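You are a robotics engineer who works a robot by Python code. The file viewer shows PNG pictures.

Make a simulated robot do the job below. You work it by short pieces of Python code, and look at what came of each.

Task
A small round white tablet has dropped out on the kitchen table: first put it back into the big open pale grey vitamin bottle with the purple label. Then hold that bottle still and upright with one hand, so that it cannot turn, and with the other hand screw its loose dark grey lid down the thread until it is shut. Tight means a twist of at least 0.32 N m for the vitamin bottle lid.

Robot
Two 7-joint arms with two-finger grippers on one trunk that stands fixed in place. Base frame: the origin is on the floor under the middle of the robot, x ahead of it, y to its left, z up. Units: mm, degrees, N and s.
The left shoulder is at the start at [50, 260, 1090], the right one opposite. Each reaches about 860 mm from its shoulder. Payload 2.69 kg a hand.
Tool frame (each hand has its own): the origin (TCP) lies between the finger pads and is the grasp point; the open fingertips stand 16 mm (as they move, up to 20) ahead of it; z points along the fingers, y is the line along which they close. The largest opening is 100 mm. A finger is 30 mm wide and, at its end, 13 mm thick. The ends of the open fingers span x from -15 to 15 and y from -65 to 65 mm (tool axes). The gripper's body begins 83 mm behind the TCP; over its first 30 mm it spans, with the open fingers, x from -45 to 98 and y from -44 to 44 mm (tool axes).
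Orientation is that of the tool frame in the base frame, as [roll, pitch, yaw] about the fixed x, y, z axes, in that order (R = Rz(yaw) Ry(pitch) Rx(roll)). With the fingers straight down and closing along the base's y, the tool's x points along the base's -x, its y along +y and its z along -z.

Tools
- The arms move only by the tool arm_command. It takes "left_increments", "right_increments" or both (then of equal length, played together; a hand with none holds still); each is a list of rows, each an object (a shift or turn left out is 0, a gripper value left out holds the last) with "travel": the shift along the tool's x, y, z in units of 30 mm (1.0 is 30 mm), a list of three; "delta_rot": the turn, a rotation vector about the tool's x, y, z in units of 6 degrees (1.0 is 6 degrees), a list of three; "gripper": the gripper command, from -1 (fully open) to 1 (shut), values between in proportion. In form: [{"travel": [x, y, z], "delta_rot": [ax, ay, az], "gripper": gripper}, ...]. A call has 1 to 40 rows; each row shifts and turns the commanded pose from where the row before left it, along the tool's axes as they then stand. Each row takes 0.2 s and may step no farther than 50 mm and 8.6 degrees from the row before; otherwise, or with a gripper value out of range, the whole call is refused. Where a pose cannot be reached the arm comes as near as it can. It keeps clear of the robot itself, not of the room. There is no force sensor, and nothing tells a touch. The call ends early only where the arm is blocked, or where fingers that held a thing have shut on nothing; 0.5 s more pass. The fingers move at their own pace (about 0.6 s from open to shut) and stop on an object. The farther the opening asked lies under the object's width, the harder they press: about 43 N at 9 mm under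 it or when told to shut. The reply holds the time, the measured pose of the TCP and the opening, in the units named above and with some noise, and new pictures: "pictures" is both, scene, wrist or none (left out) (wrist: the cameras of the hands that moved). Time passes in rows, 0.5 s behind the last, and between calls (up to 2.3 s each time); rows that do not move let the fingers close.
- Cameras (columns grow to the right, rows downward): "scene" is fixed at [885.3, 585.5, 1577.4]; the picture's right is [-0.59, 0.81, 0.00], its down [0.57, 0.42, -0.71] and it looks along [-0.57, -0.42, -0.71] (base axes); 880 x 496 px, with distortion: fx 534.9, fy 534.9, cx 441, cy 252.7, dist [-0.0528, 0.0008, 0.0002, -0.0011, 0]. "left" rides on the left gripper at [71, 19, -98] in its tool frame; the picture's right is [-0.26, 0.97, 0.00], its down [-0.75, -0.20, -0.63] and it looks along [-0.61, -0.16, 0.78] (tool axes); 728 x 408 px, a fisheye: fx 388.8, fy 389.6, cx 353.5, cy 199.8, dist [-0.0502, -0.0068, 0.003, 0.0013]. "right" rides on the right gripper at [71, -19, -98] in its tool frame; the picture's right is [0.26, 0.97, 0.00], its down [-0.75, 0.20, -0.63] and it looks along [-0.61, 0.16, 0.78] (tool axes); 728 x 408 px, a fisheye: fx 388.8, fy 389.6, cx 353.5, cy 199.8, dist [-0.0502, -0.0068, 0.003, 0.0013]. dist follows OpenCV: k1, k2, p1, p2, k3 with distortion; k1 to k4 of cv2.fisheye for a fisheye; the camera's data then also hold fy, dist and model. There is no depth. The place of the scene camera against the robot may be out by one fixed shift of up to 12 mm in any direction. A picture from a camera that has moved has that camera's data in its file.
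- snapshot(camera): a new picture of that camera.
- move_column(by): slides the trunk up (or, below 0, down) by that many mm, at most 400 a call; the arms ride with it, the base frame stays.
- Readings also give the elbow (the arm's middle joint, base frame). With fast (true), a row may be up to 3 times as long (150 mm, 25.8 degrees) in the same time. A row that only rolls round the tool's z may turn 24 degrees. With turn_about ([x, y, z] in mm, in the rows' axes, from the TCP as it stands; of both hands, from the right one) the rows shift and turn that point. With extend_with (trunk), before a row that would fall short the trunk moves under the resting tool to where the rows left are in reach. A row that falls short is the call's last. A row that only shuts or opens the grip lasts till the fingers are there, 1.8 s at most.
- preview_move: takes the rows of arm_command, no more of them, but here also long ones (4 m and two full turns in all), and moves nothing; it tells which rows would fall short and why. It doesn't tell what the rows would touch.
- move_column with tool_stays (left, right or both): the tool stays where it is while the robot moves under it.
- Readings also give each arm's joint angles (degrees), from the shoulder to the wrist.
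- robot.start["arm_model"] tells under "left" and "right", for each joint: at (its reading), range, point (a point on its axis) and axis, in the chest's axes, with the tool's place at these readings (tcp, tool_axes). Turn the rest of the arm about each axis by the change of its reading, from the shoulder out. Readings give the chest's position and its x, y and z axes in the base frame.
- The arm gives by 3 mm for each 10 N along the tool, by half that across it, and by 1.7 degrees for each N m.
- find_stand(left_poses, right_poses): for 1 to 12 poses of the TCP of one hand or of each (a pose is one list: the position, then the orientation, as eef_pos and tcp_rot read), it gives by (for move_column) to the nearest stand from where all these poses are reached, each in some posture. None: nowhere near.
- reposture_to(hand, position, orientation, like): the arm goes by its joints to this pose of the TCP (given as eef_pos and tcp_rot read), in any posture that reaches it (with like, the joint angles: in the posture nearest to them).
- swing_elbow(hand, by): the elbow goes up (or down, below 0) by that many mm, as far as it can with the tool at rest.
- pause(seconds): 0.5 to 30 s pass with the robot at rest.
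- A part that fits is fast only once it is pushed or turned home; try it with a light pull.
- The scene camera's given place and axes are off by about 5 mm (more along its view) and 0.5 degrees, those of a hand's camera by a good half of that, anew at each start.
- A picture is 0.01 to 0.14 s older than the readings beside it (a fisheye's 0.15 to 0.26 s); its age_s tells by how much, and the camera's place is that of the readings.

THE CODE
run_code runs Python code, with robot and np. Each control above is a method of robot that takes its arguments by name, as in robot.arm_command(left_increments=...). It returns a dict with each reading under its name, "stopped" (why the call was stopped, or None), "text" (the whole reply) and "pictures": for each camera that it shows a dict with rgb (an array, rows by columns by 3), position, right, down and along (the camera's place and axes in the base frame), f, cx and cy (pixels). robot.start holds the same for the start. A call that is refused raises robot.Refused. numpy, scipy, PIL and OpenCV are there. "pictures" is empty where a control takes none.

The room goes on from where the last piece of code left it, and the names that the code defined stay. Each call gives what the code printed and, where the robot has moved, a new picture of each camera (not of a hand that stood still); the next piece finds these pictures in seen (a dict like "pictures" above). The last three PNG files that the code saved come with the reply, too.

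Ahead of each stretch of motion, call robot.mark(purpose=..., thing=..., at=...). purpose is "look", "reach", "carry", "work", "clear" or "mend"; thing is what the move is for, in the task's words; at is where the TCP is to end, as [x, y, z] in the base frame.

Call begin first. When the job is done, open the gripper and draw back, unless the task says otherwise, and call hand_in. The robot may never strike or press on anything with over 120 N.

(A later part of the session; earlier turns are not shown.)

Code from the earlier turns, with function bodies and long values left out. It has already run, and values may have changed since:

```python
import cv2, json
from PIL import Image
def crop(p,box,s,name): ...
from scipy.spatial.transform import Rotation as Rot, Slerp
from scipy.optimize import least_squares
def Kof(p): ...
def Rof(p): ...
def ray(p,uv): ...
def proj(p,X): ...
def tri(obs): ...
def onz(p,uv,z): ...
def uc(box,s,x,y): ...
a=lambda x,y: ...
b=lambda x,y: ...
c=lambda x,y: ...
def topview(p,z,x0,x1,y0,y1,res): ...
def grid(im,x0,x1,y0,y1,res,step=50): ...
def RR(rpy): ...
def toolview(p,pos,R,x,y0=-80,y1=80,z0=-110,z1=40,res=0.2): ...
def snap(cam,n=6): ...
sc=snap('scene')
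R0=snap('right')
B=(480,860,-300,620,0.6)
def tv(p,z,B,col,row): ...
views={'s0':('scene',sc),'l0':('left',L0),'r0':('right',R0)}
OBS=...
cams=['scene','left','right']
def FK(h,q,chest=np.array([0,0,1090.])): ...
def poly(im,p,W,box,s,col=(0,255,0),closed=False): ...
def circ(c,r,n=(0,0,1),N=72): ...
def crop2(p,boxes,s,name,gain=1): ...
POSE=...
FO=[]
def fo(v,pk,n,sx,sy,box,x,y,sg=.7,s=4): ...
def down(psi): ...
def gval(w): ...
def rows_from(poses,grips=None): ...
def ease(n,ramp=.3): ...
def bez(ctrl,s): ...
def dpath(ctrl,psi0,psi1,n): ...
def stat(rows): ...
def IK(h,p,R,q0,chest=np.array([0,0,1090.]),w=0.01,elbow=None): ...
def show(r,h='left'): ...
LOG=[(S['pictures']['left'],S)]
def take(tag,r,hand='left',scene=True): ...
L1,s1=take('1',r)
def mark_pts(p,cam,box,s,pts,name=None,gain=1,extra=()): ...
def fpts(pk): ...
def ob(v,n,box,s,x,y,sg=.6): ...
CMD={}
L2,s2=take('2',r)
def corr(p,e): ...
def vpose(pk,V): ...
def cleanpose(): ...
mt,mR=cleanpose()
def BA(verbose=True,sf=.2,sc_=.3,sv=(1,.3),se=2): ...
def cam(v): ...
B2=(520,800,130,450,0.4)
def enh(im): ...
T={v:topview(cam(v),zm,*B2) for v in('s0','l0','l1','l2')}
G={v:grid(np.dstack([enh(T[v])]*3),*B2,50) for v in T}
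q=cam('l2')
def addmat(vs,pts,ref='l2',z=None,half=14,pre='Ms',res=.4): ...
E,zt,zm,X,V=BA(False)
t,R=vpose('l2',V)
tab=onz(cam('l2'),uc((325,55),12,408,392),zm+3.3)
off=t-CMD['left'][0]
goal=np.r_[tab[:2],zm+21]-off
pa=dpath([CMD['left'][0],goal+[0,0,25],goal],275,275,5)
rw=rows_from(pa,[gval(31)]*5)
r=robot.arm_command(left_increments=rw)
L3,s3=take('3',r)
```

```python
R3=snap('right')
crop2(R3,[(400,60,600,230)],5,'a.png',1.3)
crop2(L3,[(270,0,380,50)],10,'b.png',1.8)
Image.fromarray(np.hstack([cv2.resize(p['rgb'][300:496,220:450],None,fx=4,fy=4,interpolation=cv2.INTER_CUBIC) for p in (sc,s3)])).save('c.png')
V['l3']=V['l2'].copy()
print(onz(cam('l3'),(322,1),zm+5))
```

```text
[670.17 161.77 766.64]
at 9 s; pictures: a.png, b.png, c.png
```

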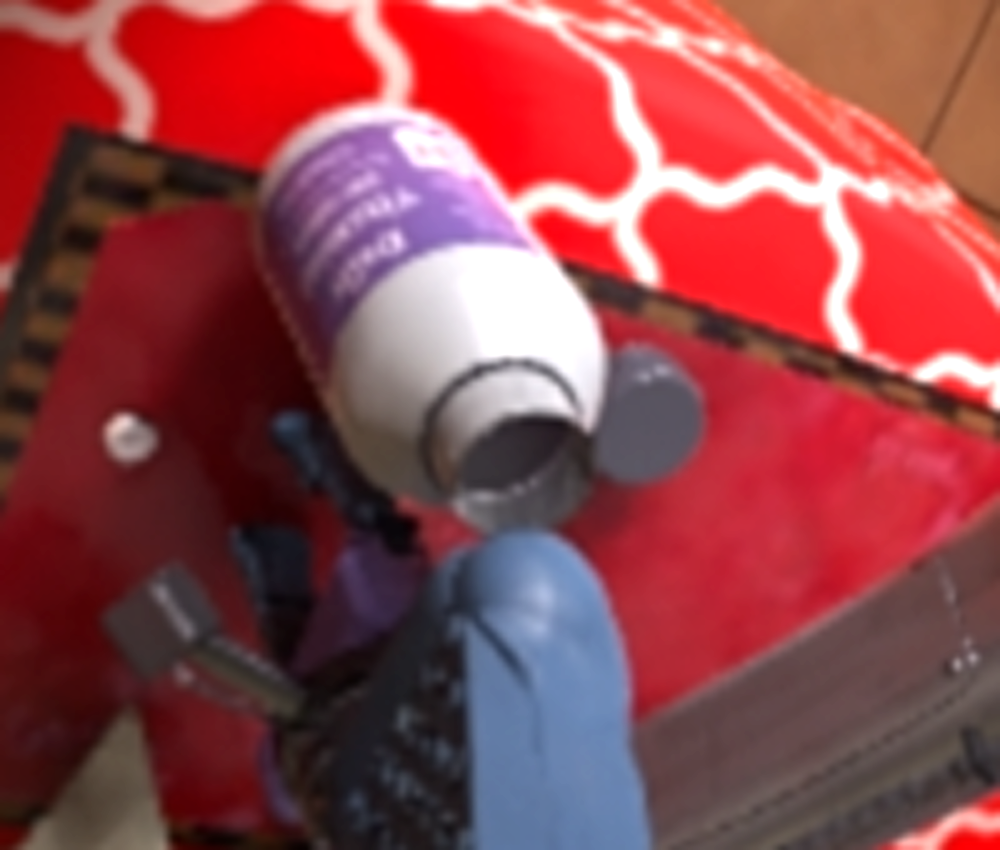

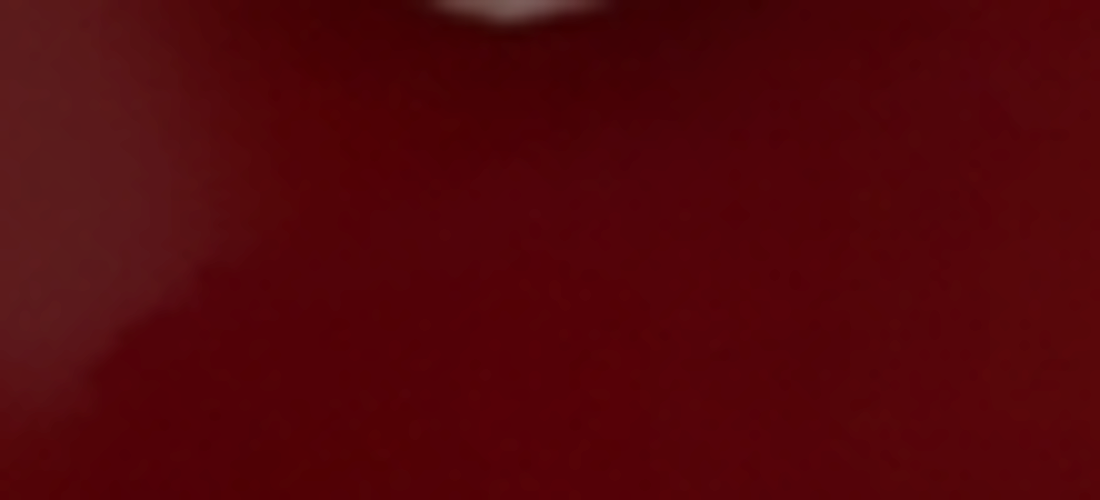

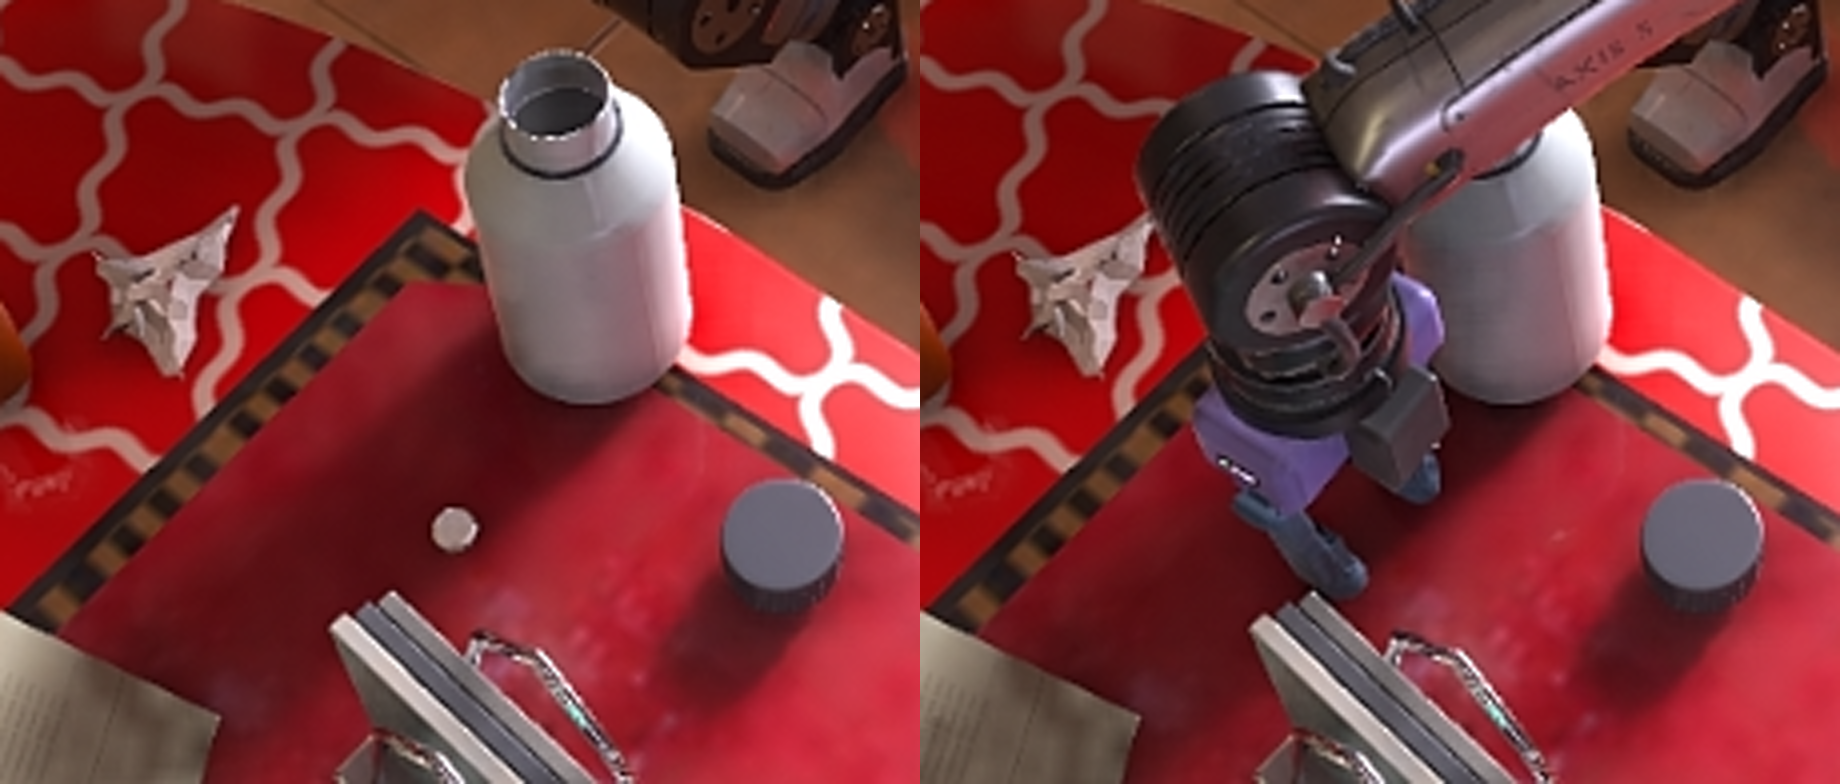

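```python
mt,mR=cleanpose()
addmat(['l3'],[(672,288),(672,314),(677,334),(680,256),(655,282)],half=9)
addmat(['s0','l1'],[(680,256),(655,282)],half=9)
ob('l3','card',(0,0),1,96,164,1);ob('l3','nb3',(0,0),1,162,251,1)
E,zt,zm,X,V=BA(False)
print(V['l2'],V['l3'])
t,R=vpose('l3',V);print('pose',t,'above mat',t[2]-zm,'tilt',R[:,2]*57.3,'clean reading',POSE['l3'][0])
def cen(p,box,thr):
    g=p['rgb'][box[1]:box[3],box[0]:box[2],1].astype(float);w=np.clip((g-np.median(g))/(thr),0,1);w[w<.25]=0
    yy,xx=np.mgrid[box[1]:box[3],box[0]:box[2]];return np.array([(w*xx).sum(),(w*yy).sum()])/w.sum()
u0=cen(R0,(451,150,467,166),70);u1=cen(R3,(418,139,434,155),90);print(u0,u1)
t0=onz(cam('r0'),u0,zm+3.3);t1=onz(cam('r0'),u1,zm+3.3);print(t0,t1,'->',tab+t1-t0)
print(onz(cam('l3'),np.array([uc((270,0),10,425,0),uc((270,0),10,510,23),uc((270,0),10,605,0)]),zm+5))
tab2=tab+t1-t0
goal=CMD['left'][0]+np.r_[(tab2-t)[:2],0]
pa=dpath([CMD['left'][0],CMD['left'][0]+[0,-10,18],goal+[0,10,18],goal],275,275,7)
rw=rows_from(pa);print(goal,stat(rw),robot.preview_move(left_increments=rw)['text'])
q,e=IK('left',goal,down(275),np.array(r['left_joint angles']));print(q,e,FK('left',q)[2])
```

```text
Ms672_288 l3 0.99 [0.64 2.96] | 
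Ms672_314 l3 0.99 [0.88 3.52] | 
Ms677_334 l3 1.0 [1.12 3.84] | 
Ms680_256 l3 0.93 [1.28 2.32] | 
Ms655_282 l3 0.78 [-4.96 -6.16] | 
Ms680_256 s0 0.91 [ 0.32 -0.64] | Ms680_256 l1 0.97 [ 0.48 -0.24] | 
Ms655_282 s0 0.56 [ 0.96 -0.16] | Ms655_282 l1 0.58 [ 1.36 -0.08] | 
cost 46.5 160 zt 759.6 2.6 zm 761.7 2.5 tab [670.3  216.71 766.15]
[-0.78  0.59 -0.41 -0.38 -0.07 -0.12  0.    0.    0.  ] [-0.08  0.08 -0.01  0.11 -0.06 -0.16  0.    0.    0.  ]
pose [669.79 215.2  781.69] above mat 20.00432240667601 tilt [  0.1   -0.04 -57.3 ] clean reading [669.6  215.36 781.77]
[458.79 157.24] [424.98 147.06]
[671.01 217.86 764.99] [668.93 150.52 764.99] -> [668.21 149.39 764.94]
[[671.9  159.74 766.69]
 [669.71 160.94 766.69]
 [666.97 160.81 766.69]]
[668.11 150.43 781.19] (7, np.float64(13.4), np.float64(0.0)) every row is in reach
[  85.74    4.77 -109.69   31.68  105.06  -75.98  120.79] 0.0007828864409849983 [[  50.    191.4  1090.  ]
 [  50.    260.   1090.  ]
 [ 148.4   268.2  1082.67]
 [ 378.99  268.57 1058.75]
 [ 478.02  242.28 1038.98]
 [ 668.08  150.45  986.19]
 [ 668.08  150.44  931.19]]
at 9 s; pictures: scene
```

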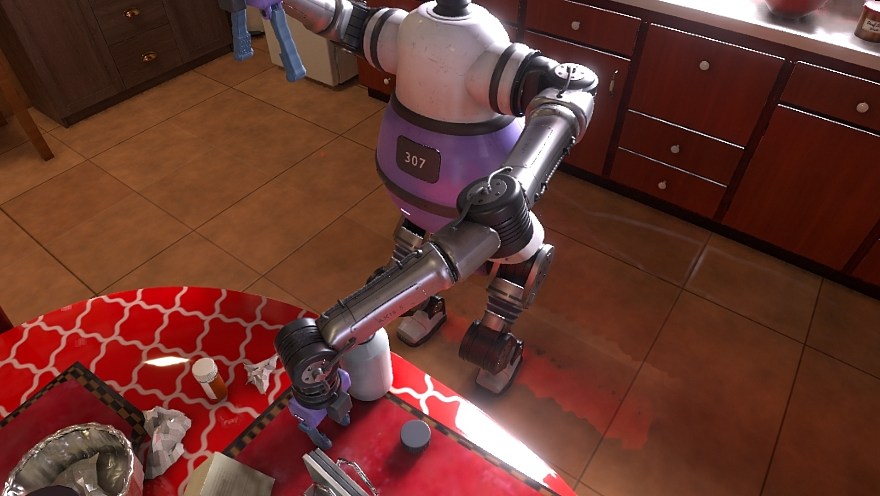

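```python
goal=np.array([668.2,151.5,781.4])
robot.mark(purpose='reach',thing='small round white tablet',at=goal.tolist())
pa=dpath([CMD['left'][0],CMD['left'][0]+[0,-10,18],goal+[0,10,18],goal],275,275,7)
r=robot.arm_command(left_increments=rows_from(pa));show(r);CMD['left']=pa[-1]
L4,s4=take('4',r);mt,mR=cleanpose();V['l4']=V['l3'].copy()
t,R=vpose('l4',V);print(t)
_=mark_pts(L4,'left',(240,70,500,260),5,{},'a.png',1.6,[circ(t+R@[0,0,17],9)])
crop2(s4,[(260,360,360,450)],10,'b.png',1.5)
```

```text
t 10.8 stopped None chest [0.4, 0.4, 1090.6]
left [667.3, 153.1, 781.3] [179.9, 0.0, -85.1] w 31.0 q [85.3, 5.1, -108.0, 31.6, 103.4, -76.6, 120.6] elbow [379.6, 270.0, 1057.0]
cam in tool [ 71.57  17.65 -99.07] [[-0.2568, 0.9665, 0.0012], [-0.7507, -0.1987, -0.63], [-0.6087, -0.1627, 0.7766]]
[668.14 152.35 782.16]
at 11 s; pictures: scene, left, a.png, b.png
```

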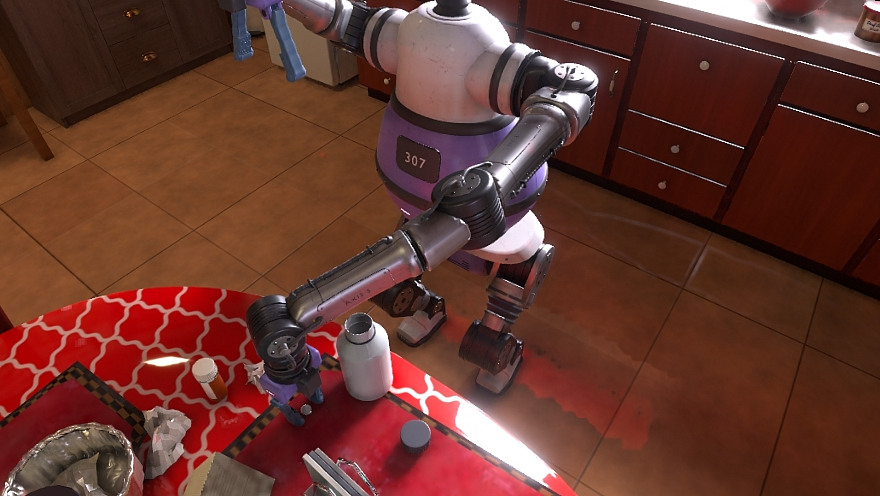

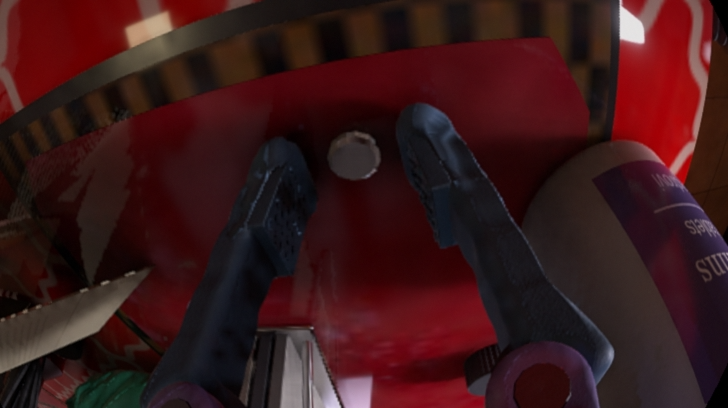

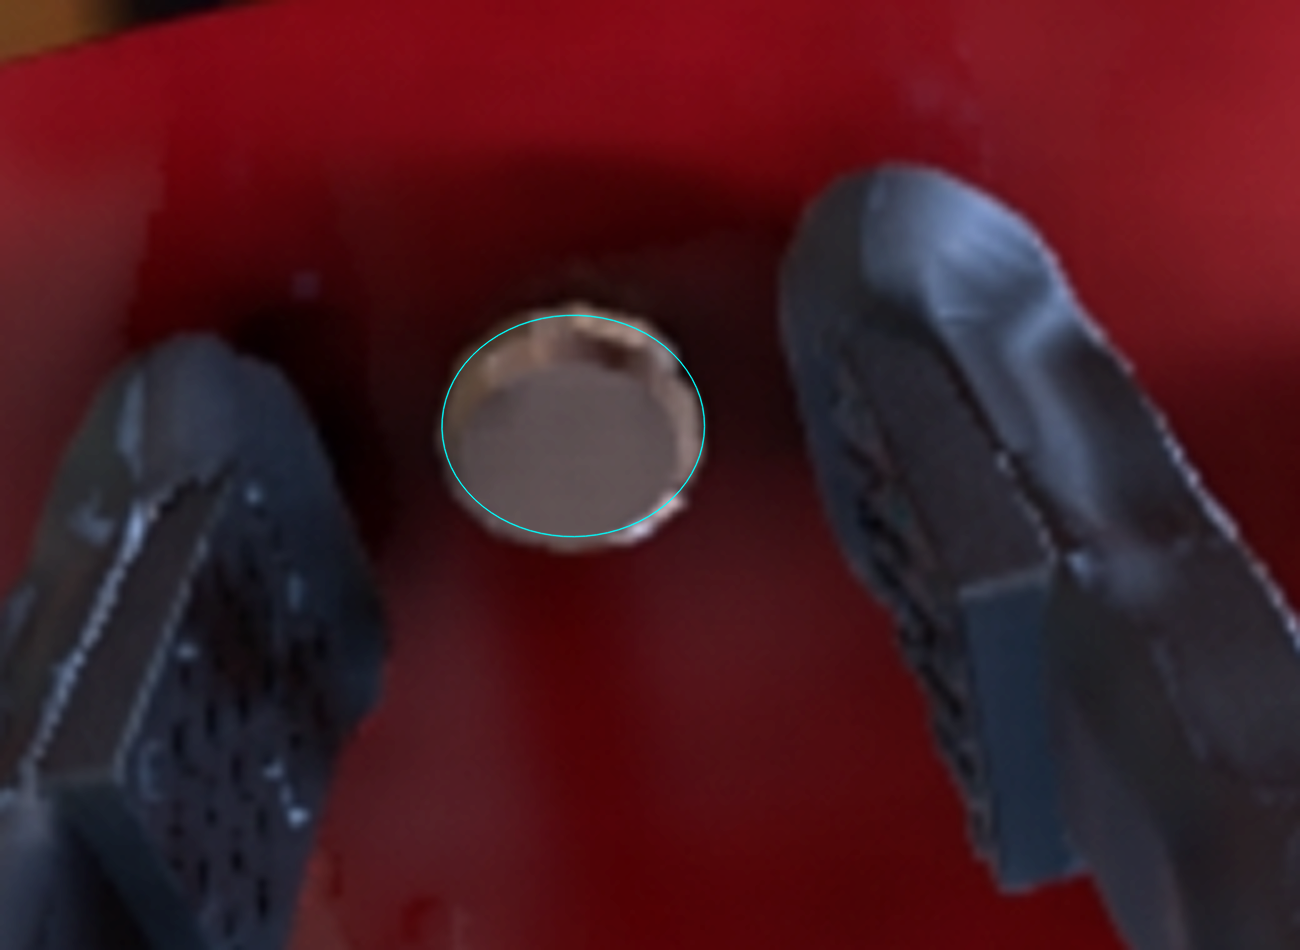

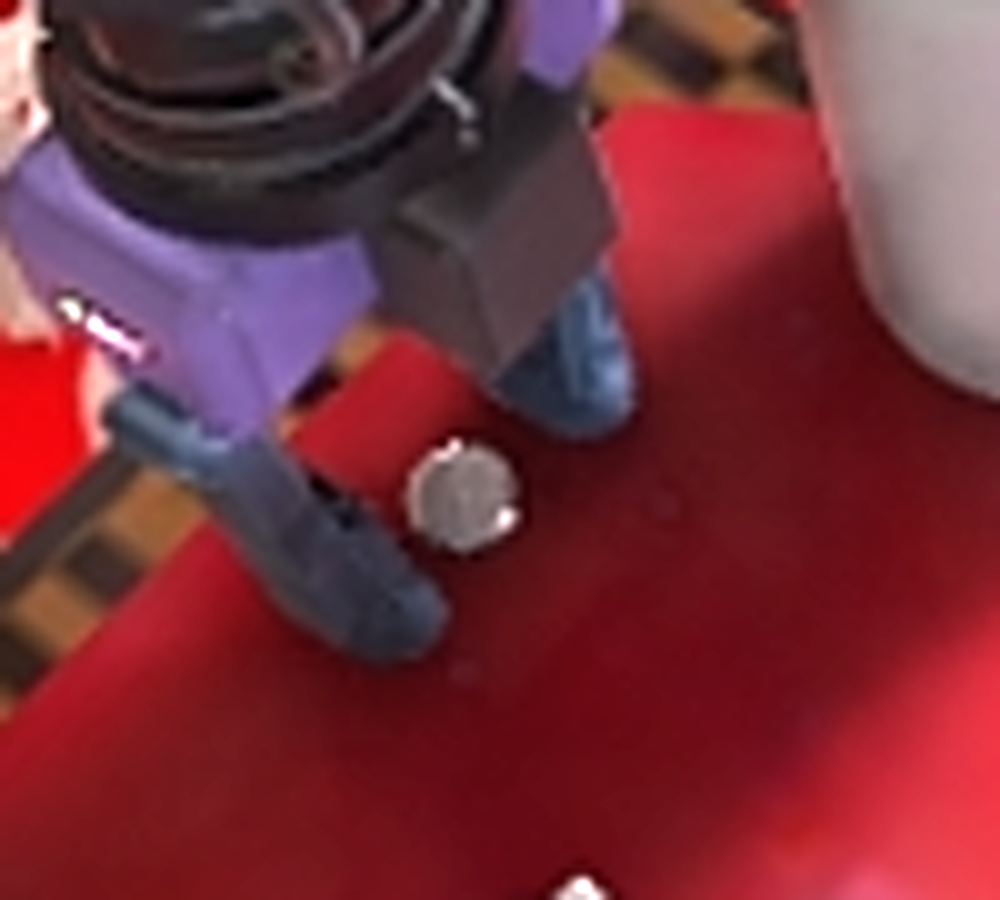

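```python
goal=CMD['left'][0]+[0,0,-1.0]
pa=dpath([CMD['left'][0],goal],275,275,3)
r=robot.arm_command(left_increments=rows_from(pa,[gval(23),gval(16),gval(10.5)])+[{'gripper':gval(10.5)}]);show(r);CMD['left']=pa[-1]
L5,s5=take('5',r);mt,mR=cleanpose();V['l5']=V['l3'].copy()
t,R=vpose('l5',V);print(t)
_=mark_pts(L5,'left',(240,70,500,260),5,{},'a.png',1.6,[circ(t+R@[0,0,17],9)])
```

```text
t 11.9 stopped None chest [0.1, 0.4, 1090.7]
left [668.7, 153.4, 782.8] [-179.9, -0.1, -85.0] w 10.2 q [85.4, 5.0, -107.9, 31.5, 103.4, -76.6, 120.5] elbow [379.6, 270.0, 1057.0]
cam in tool [ 73.69  20.01 -99.31] [[-0.2586, 0.966, -0.0008], [-0.7493, -0.2011, -0.631], [-0.6097, -0.1626, 0.7758]]
[667.59 150.93 783.79]
at 12 s; pictures: scene, left, a.png
```

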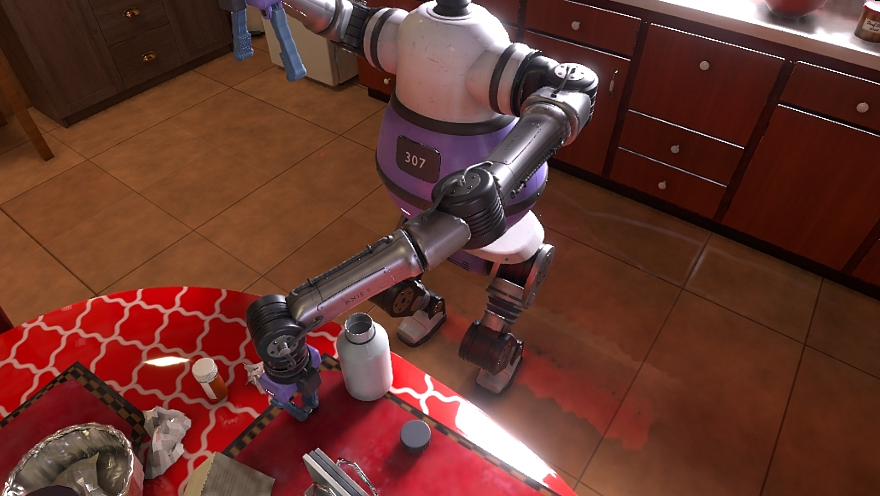

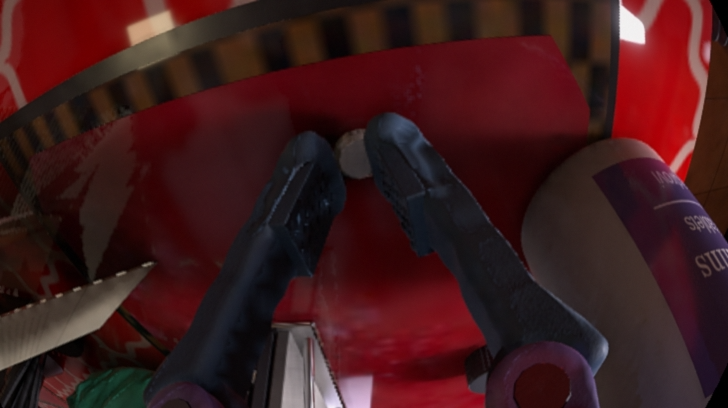

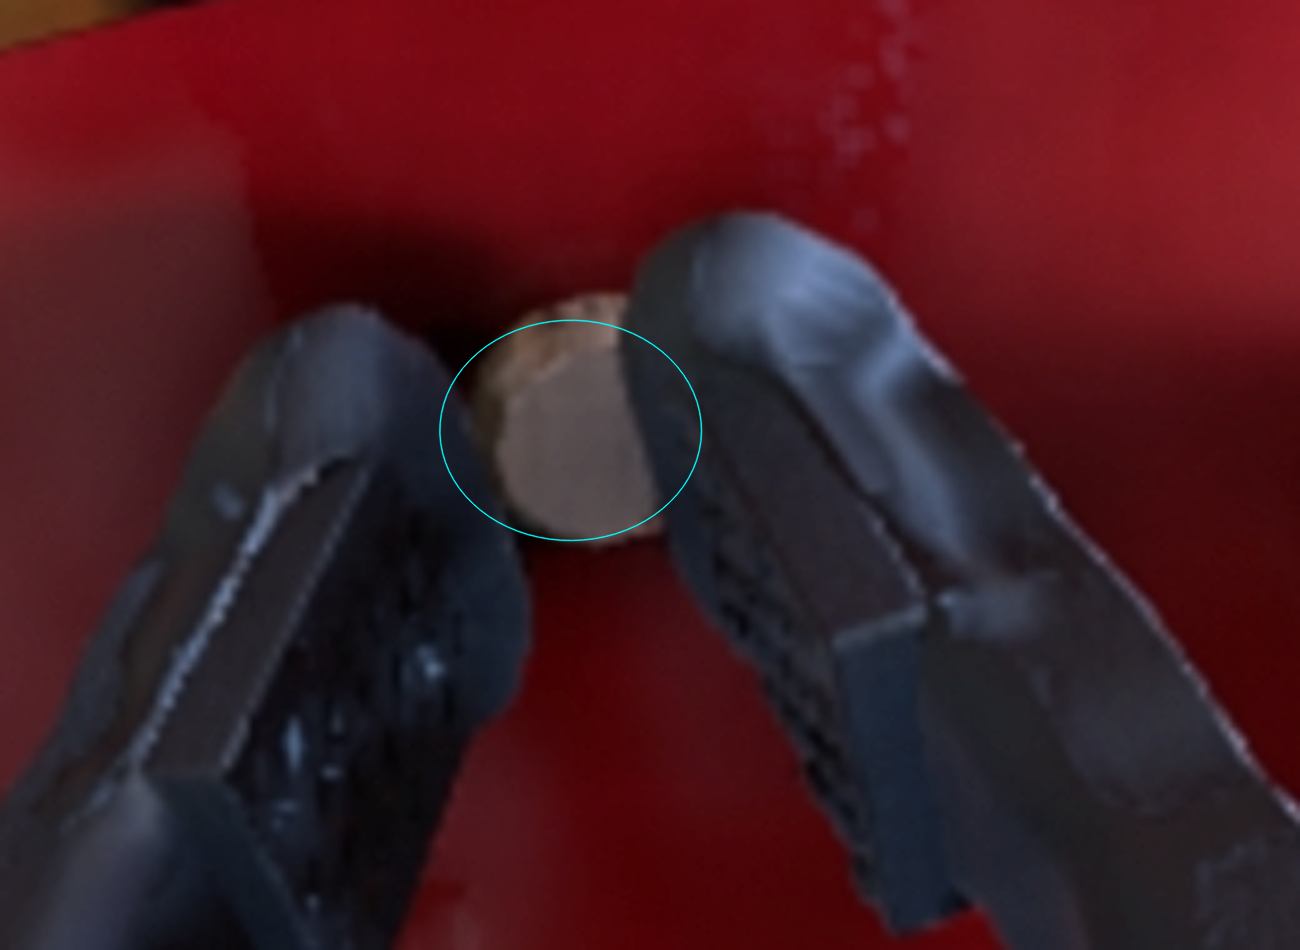

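```python
for v in ('l2','l3','l4','l5'): print(v,views[v][1]['position'],POSE[v][0],Rot.from_matrix(POSE[v][1]).as_euler('xyz',degrees=True))
for p,rr in LOG: print(rr['left_eef_pos'],FK('left',rr['left_joint angles'],np.array(rr['chest position']))[0])
# camera shift between l4 and l5 by optical flow on the mat
g4=cv2.cvtColor(L4['rgb'],cv2.COLOR_RGB2GRAY);g5=cv2.cvtColor(L5['rgb'],cv2.COLOR_RGB2GRAY)
m=np.zeros_like(g4);m[5:100,10:720]=255;m[100:220,0:60]=255;m[330:400,322:380]=255;m[100:140,560:700]=255
pts=cv2.goodFeaturesToTrack(g4,150,.003,8,mask=m);p2,st,er=cv2.calcOpticalFlowPyrLK(g4,g5,pts,None,winSize=(21,21))
ok=st.ravel()==1;W=onz(cam('l4'),pts[ok,0],zm)
s=least_squares(lambda e:(proj(corr(cam('l4'),e),W)-p2[ok,0]).ravel(),np.zeros(6),loss='cauchy',f_scale=.3)
print('cam shift base',Rof(cam('l4'))@s.x[:3],'rot',Rof(cam('l4'))@s.x[3:],np.median(np.abs(s.fun)))
Image.fromarray(np.hstack([np.clip(cv2.resize(p['rgb'][385:435,280:330],None,fx=16,fy=16,interpolation=cv2.INTER_CUBIC)*1.7,0,255).astype(np.uint8) for p in (s4,s5)])).save('a.png')
Image.fromarray(np.hstack([np.clip(cv2.resize(p['rgb'][b[1]:b[1]+50,b[0]:b[0]+40],None,fx=10,fy=10,interpolation=cv2.INTER_CUBIC)*1.7,0,255).astype(np.uint8) for p,b in ((sc,(545,150)),(sc,(638,190)),(sc,(275,40)),(s1,(283,320)))])).save('b.png')
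R5=snap('right');crop2(R5,[(400,115,470,185)],12,'c.png',1.8)
```

```text
l2 [659.7 146.4 933.2] [671.72 219.03 834.77] [179.95  -0.04 -84.94]
l3 [657.3 143.2 879.6] [669.7  215.97 781.32] [179.97   0.07 -85.22]
l4 [656.   80.3 880.4] [668.2  152.98 782.03] [179.97  -0.   -85.06]
l5 [655.   78.4 882.2] [667.4  151.09 783.86] [-179.92   -0.    -85.07]
[409.4, 470.4, 1200.3] [ 409.19  470.51 1199.44]
[634.4, 253.5, 1046.0] [ 635.49  254.53 1044.67]
[671.2, 218.0, 835.0] [673.09 218.22 836.26]
[670.1, 216.1, 781.4] [671.18 215.49 782.93]
[667.3, 153.1, 781.3] [668.52 153.43 781.79]
[668.7, 153.4, 782.8] [668.97 152.4  783.4 ]
cam shift base [0.44 0.14 1.69] rot [ 0.02 -0.26  0.03] 0.45272802381775534
at 12 s; pictures: a.png, b.png, c.png
```

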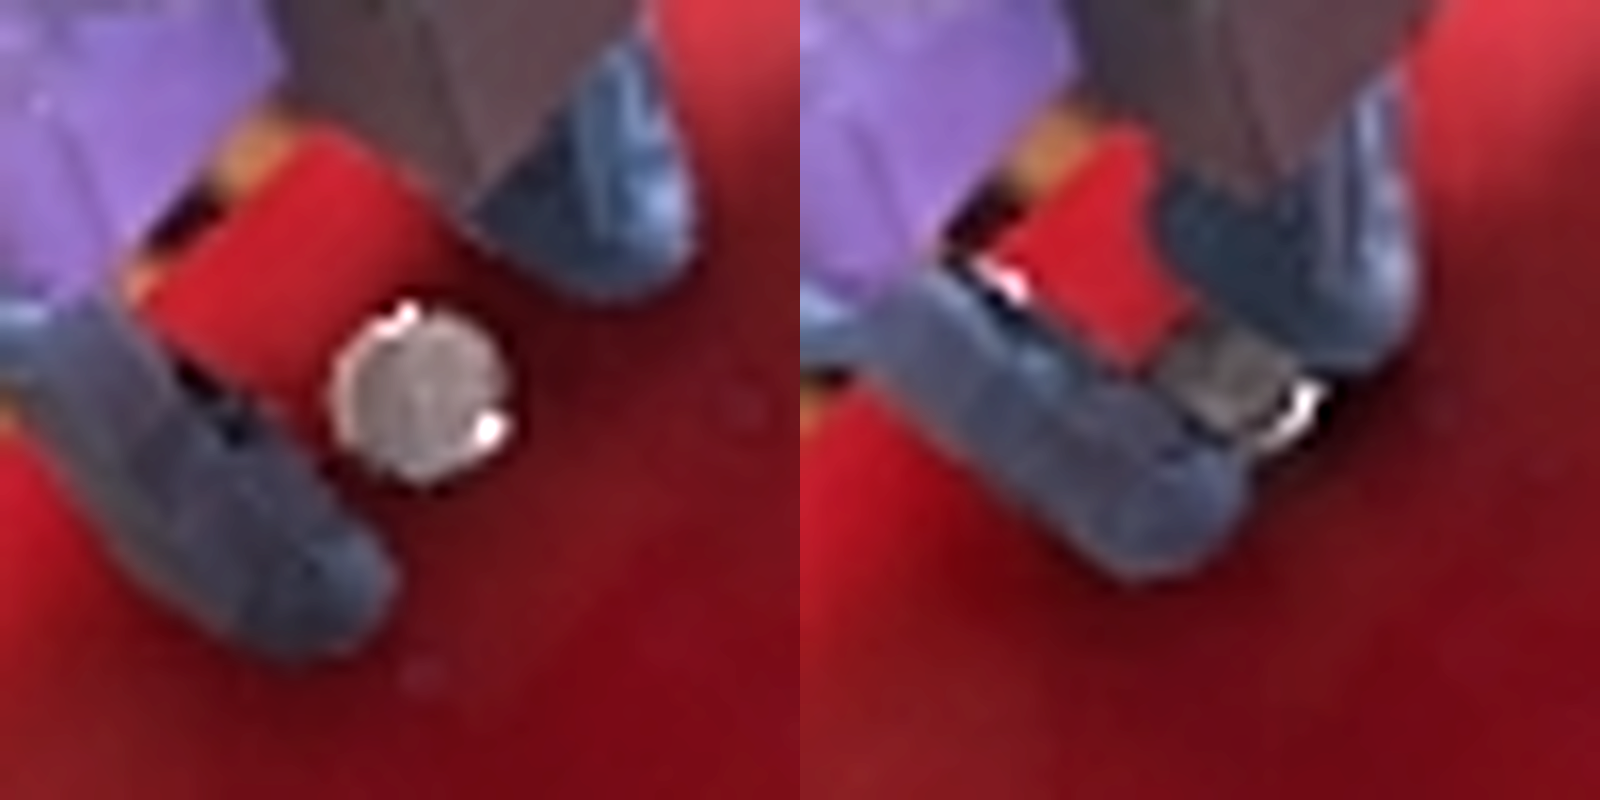

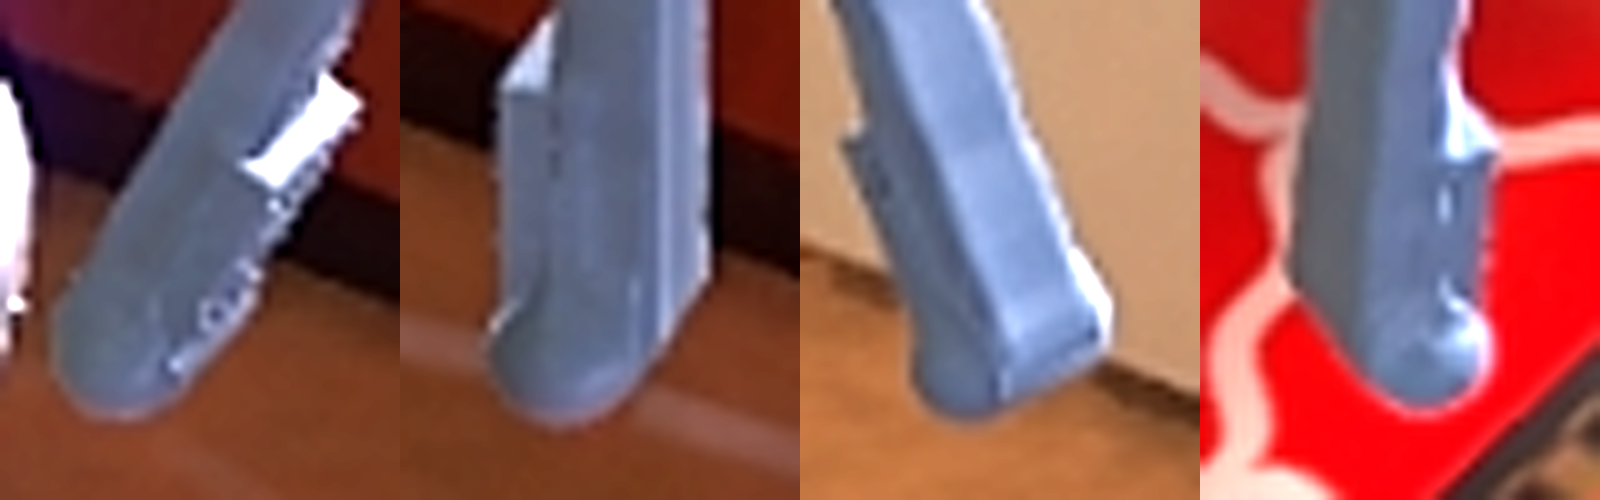

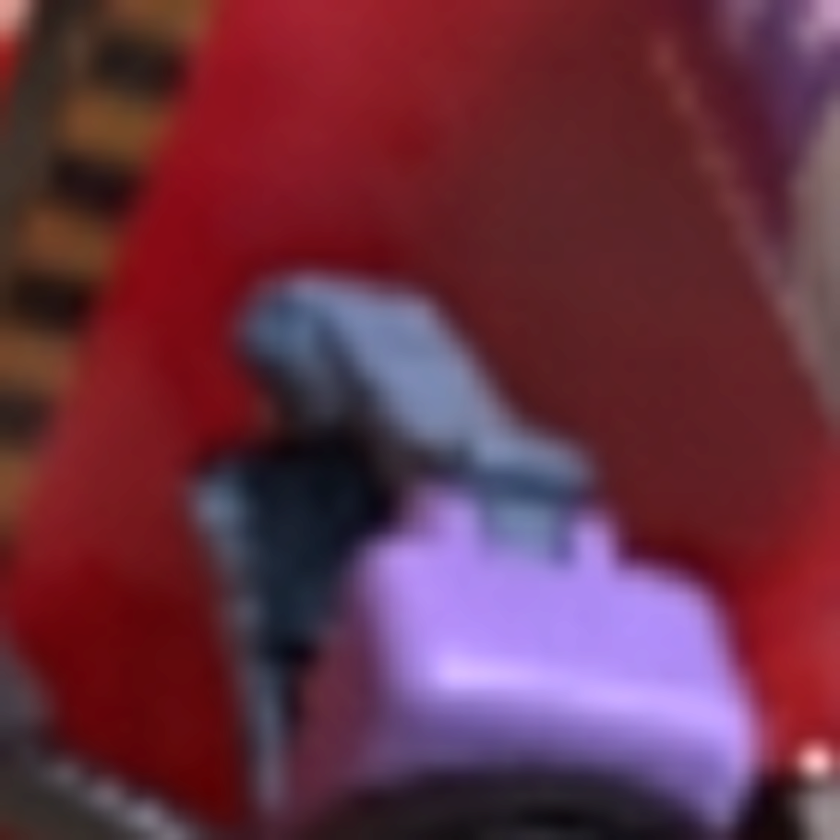

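```python
c0=CMD['left'][0]
goal=np.array([c0[0]-2.2,c0[1]-0.3,777.0])
robot.mark(purpose='mend',thing='small round white tablet',at=goal.tolist())
up=c0+[0,0,3.5]
pa=[(c0,down(275)),(up,down(275)),(up+[-1,0,0],down(275))]+dpath([up+[-1,0,0],goal],275,275,4)[1:]
r=robot.arm_command(left_increments=rows_from(pa,[None,gval(29)]+[gval(29)]*4));show(r);CMD['left']=pa[-1]
L6,s6=take('6',r);mt,mR=cleanpose();V['l6']=V['l3'].copy()
t,R=vpose('l6',V);print(t)
_=mark_pts(L6,'left',(240,70,500,260),5,{},'a.png',1.6,[circ(t+R@[0,0,14],9)])
def camshift(pb):
    g5=cv2.cvtColor(pb['rgb'],cv2.COLOR_RGB2GRAY)
    p2,st,er=cv2.calcOpticalFlowPyrLK(g4,g5,pts,None,winSize=(21,21))
    ok=st.ravel()==1;W=onz(cam('l4'),pts[ok,0],zm)
    s=least_squares(lambda e:(proj(corr(cam('l4'),e),W)-p2[ok,0]).ravel(),np.zeros(6),loss='cauchy',f_scale=.5)
    print('cam shift base',Rof(cam('l4'))@s.x[:3],'rot',Rof(cam('l4'))@s.x[3:],np.median(np.abs(s.fun)))
camshift(L6)
```

```text
t 13.3 stopped None chest [-1.2, 0.9, 1091.8]
left [666.7, 152.3, 781.3] [-179.9, -0.1, -85.0] w 29.1 q [85.7, 5.1, -110.7, 32.2, 105.9, -75.2, 120.8] elbow [377.5, 271.2, 1061.2]
cam in tool [ 71.    18.58 -96.21] [[-0.2585, 0.966, -0.0008], [-0.7496, -0.2011, -0.6306], [-0.6093, -0.1624, 0.7761]]
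[666.79 152.51 779.44]
cam shift base [-1.43 -0.39 -2.24] rot [ 0.35 -0.17  0.02] 0.43988200673643973
at 13 s; pictures: scene, left, a.png
```

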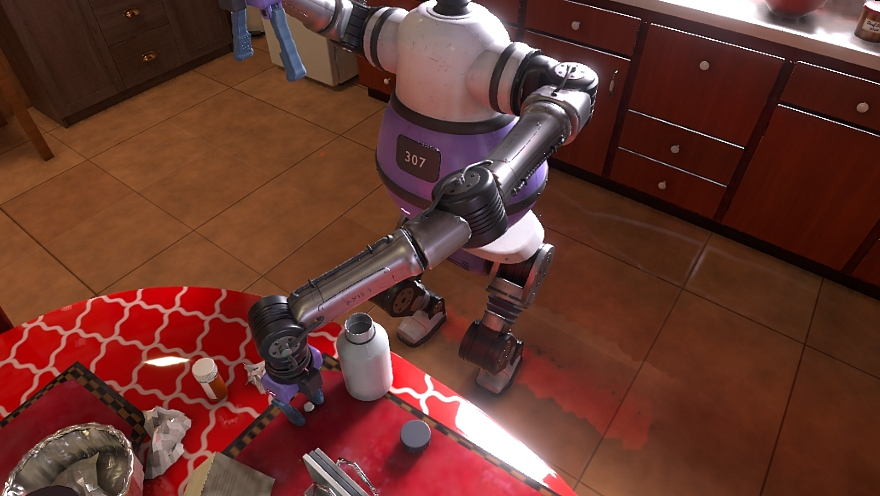

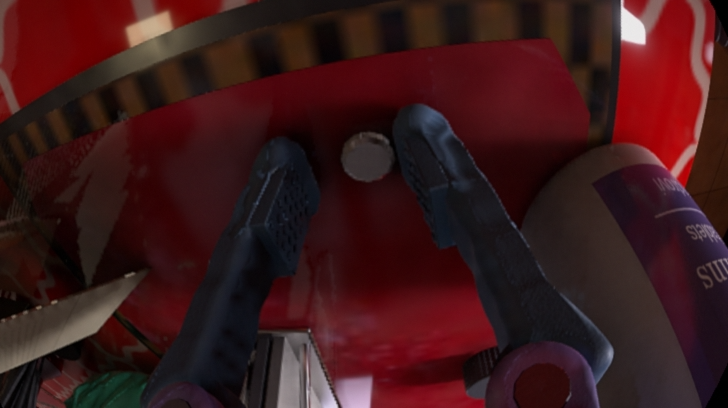

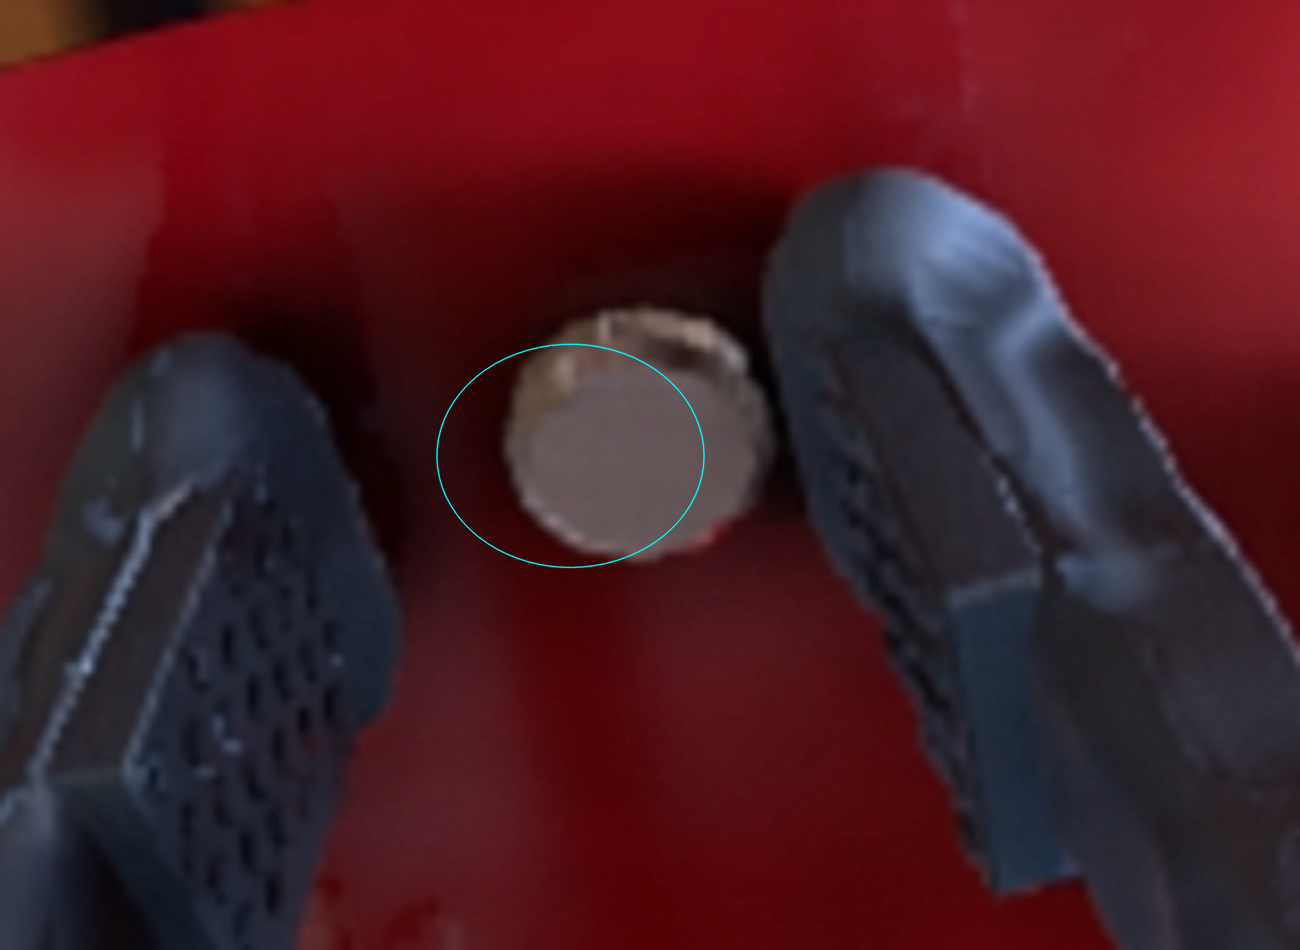

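```python
r=robot.arm_command(left_increments=[{'gripper':gval(w)} for w in (23,18,12)]);show(r)
L7,s7=take('7',r);mt,mR=cleanpose();V['l7']=V['l3'].copy()
t,R=vpose('l7',V);print(t)
_=mark_pts(L7,'left',(240,70,500,260),5,{},'a.png',1.6,[circ(t+R@[0,0,15],9)])
camshift(L7)
```

```text
t 14.7 stopped None chest [-2.2, 0.1, 1092.0]
left [667.2, 152.8, 782.4] [180.0, -0.2, -85.1] w 12.7 q [85.9, 5.2, -110.6, 32.5, 105.9, -75.5, 120.9] elbow [379.5, 271.8, 1061.5]
cam in tool [ 73.22  19.8  -98.25] [[-0.2582, 0.9661, -0.001], [-0.7494, -0.201, -0.6309], [-0.6097, -0.1622, 0.7759]]
[666.38 150.99 782.58]
cam shift base [-1.66 -0.16 -0.86] rot [ 0.06 -0.2  -0.  ] 0.2735948528387411
at 15 s; pictures: scene, left, a.png
```

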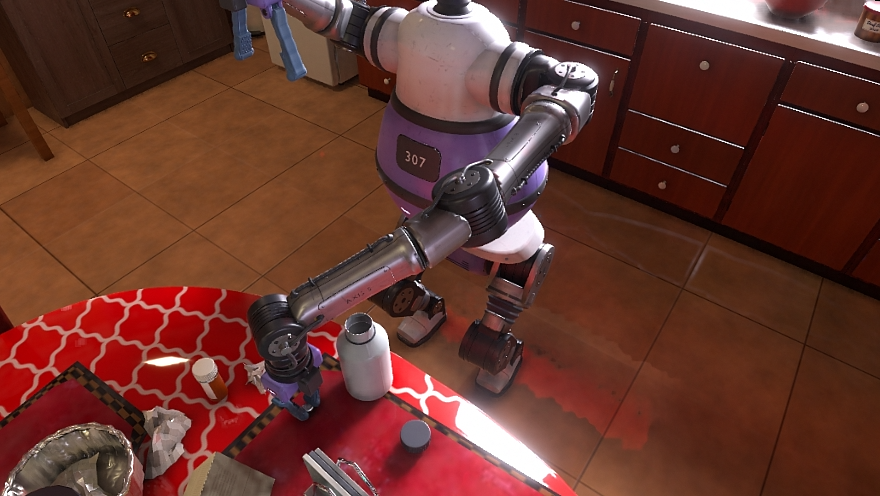

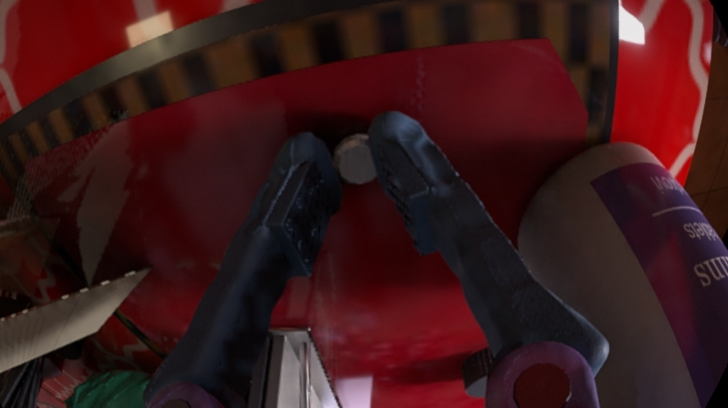

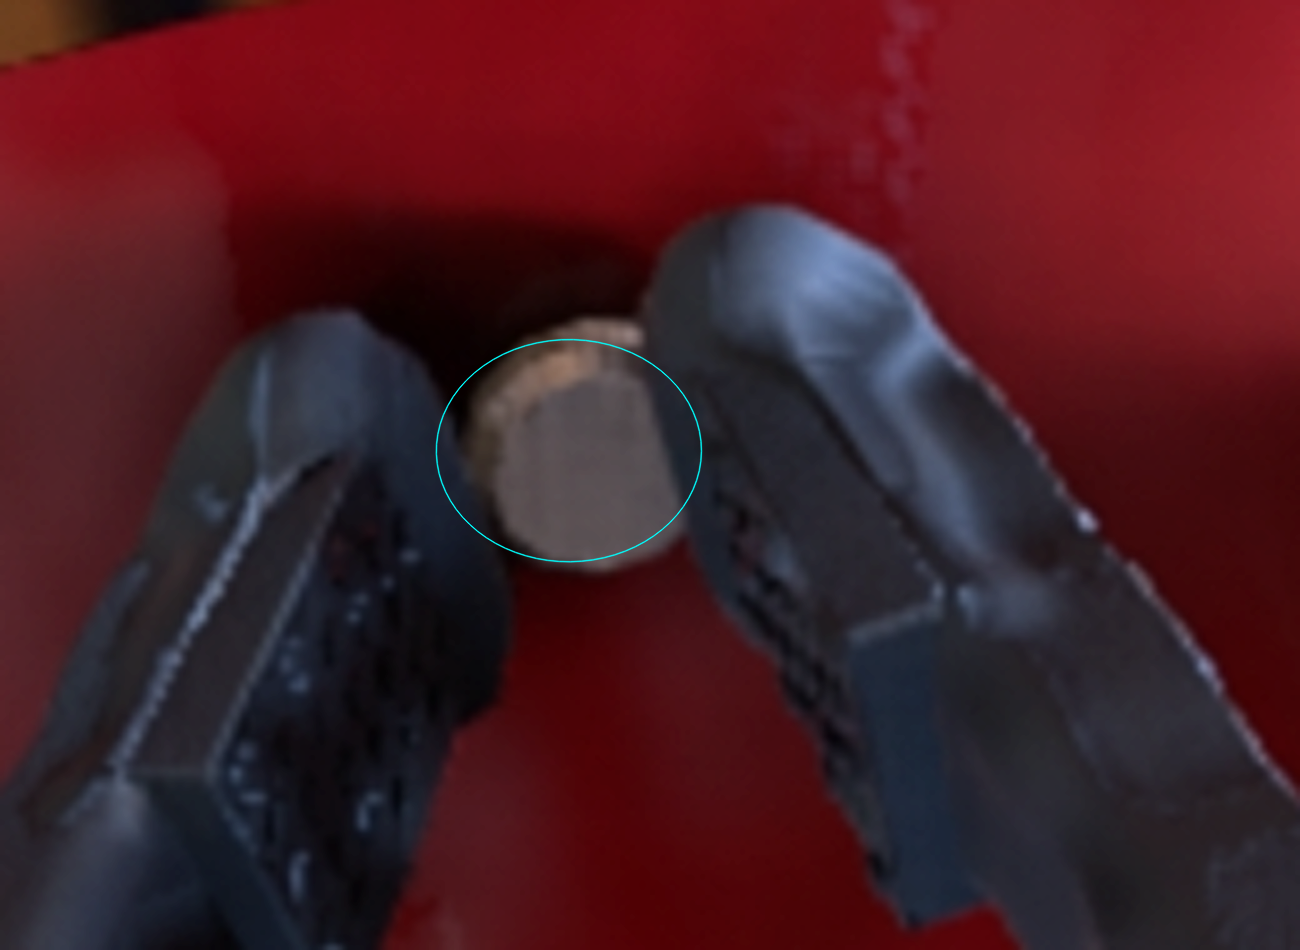

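```python
L7=snap('left',24)
def big(p,b,s,g=.6,gain=1.6):
    im=cv2.resize(p['rgb'][b[1]:b[3],b[0]:b[2]],None,fx=s,fy=s,interpolation=cv2.INTER_CUBIC).astype(float)/255
    return (np.clip(im*gain,0,1)**g*255).astype(np.uint8)
bb=(320,118,410,198)
Image.fromarray(np.vstack([np.hstack([big(L4,bb,8),big(L5,bb,8)]),np.hstack([big(L6,bb,8),big(L7,bb,8)])])).save('a.png')
sph=np.random.default_rng(1).normal(size=(1500,3));sph/=np.linalg.norm(sph,axis=1)[:,None]
def tipc(w,r,L=88.5,hy=31.8,hz=-76.7): y=w/2+r;return y,hz+np.sqrt(L*L-(y-hy)**2)
def drawtip(im,pc,pose,w,box,s,r=7,a=8,L=87,col=(255,255,0)):
    y,z=tipc(w,r,L)
    for sy in(-1,1):
        Pp=np.vstack([sph*r+[a,sy*y,z],sph*r+[-a,sy*y,z]])@pose[1].T+pose[0]
        uv=((proj(pc,Pp)-box[:2]+.5)*s-.5).astype(np.float32)
        cv2.polylines(im,[cv2.convexHull(uv).round().astype(np.int32)],True,col,1)
    return im
ims=[]
for v,w,b in(('l0',100,(160,155,250,245)),('l0',100,(480,75,570,165)),('l4',31,(240,125,330,215)),('l4',31,(385,95,475,185))):
    ims.append(drawtip(big(views[v][1],b,6,.7,1.2),cam(v),vpose(v,V),w,b,6))
Image.fromarray(np.vstack([np.hstack(ims[:2]),np.hstack(ims[2:])])).save('b.png')
ims=[]
for p,v,w,b in((sc,'l0',100,(545,160)),(sc,'l0',100,(638,200)),(sc,'r0',100,(275,50)),(sc,'r0',100,(225,30)),(s1,'l1',100,(283,330)),(s3,'l3',31,(298,415)),(s4,'l4',31,(272,392)),(s5,'l5',10.2,(290,380))):
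    b=(b[0],b[1],b[0]+40,b[1]+40)
    ims.append(drawtip(big(p,b,10,.8,1.3),cam('s0'),vpose(v,V),w,b,10))
Image.fromarray(np.vstack([np.hstack(ims[:4]),np.hstack(ims[4:])])).save('c.png')
print(tipc(100,7,87),tipc(29,7,87))
```

```text
(57.0, np.float64(6.570402905233976)) (21.5, np.float64(9.688135759489569))
at 15 s; pictures: a.png, b.png, c.png
```

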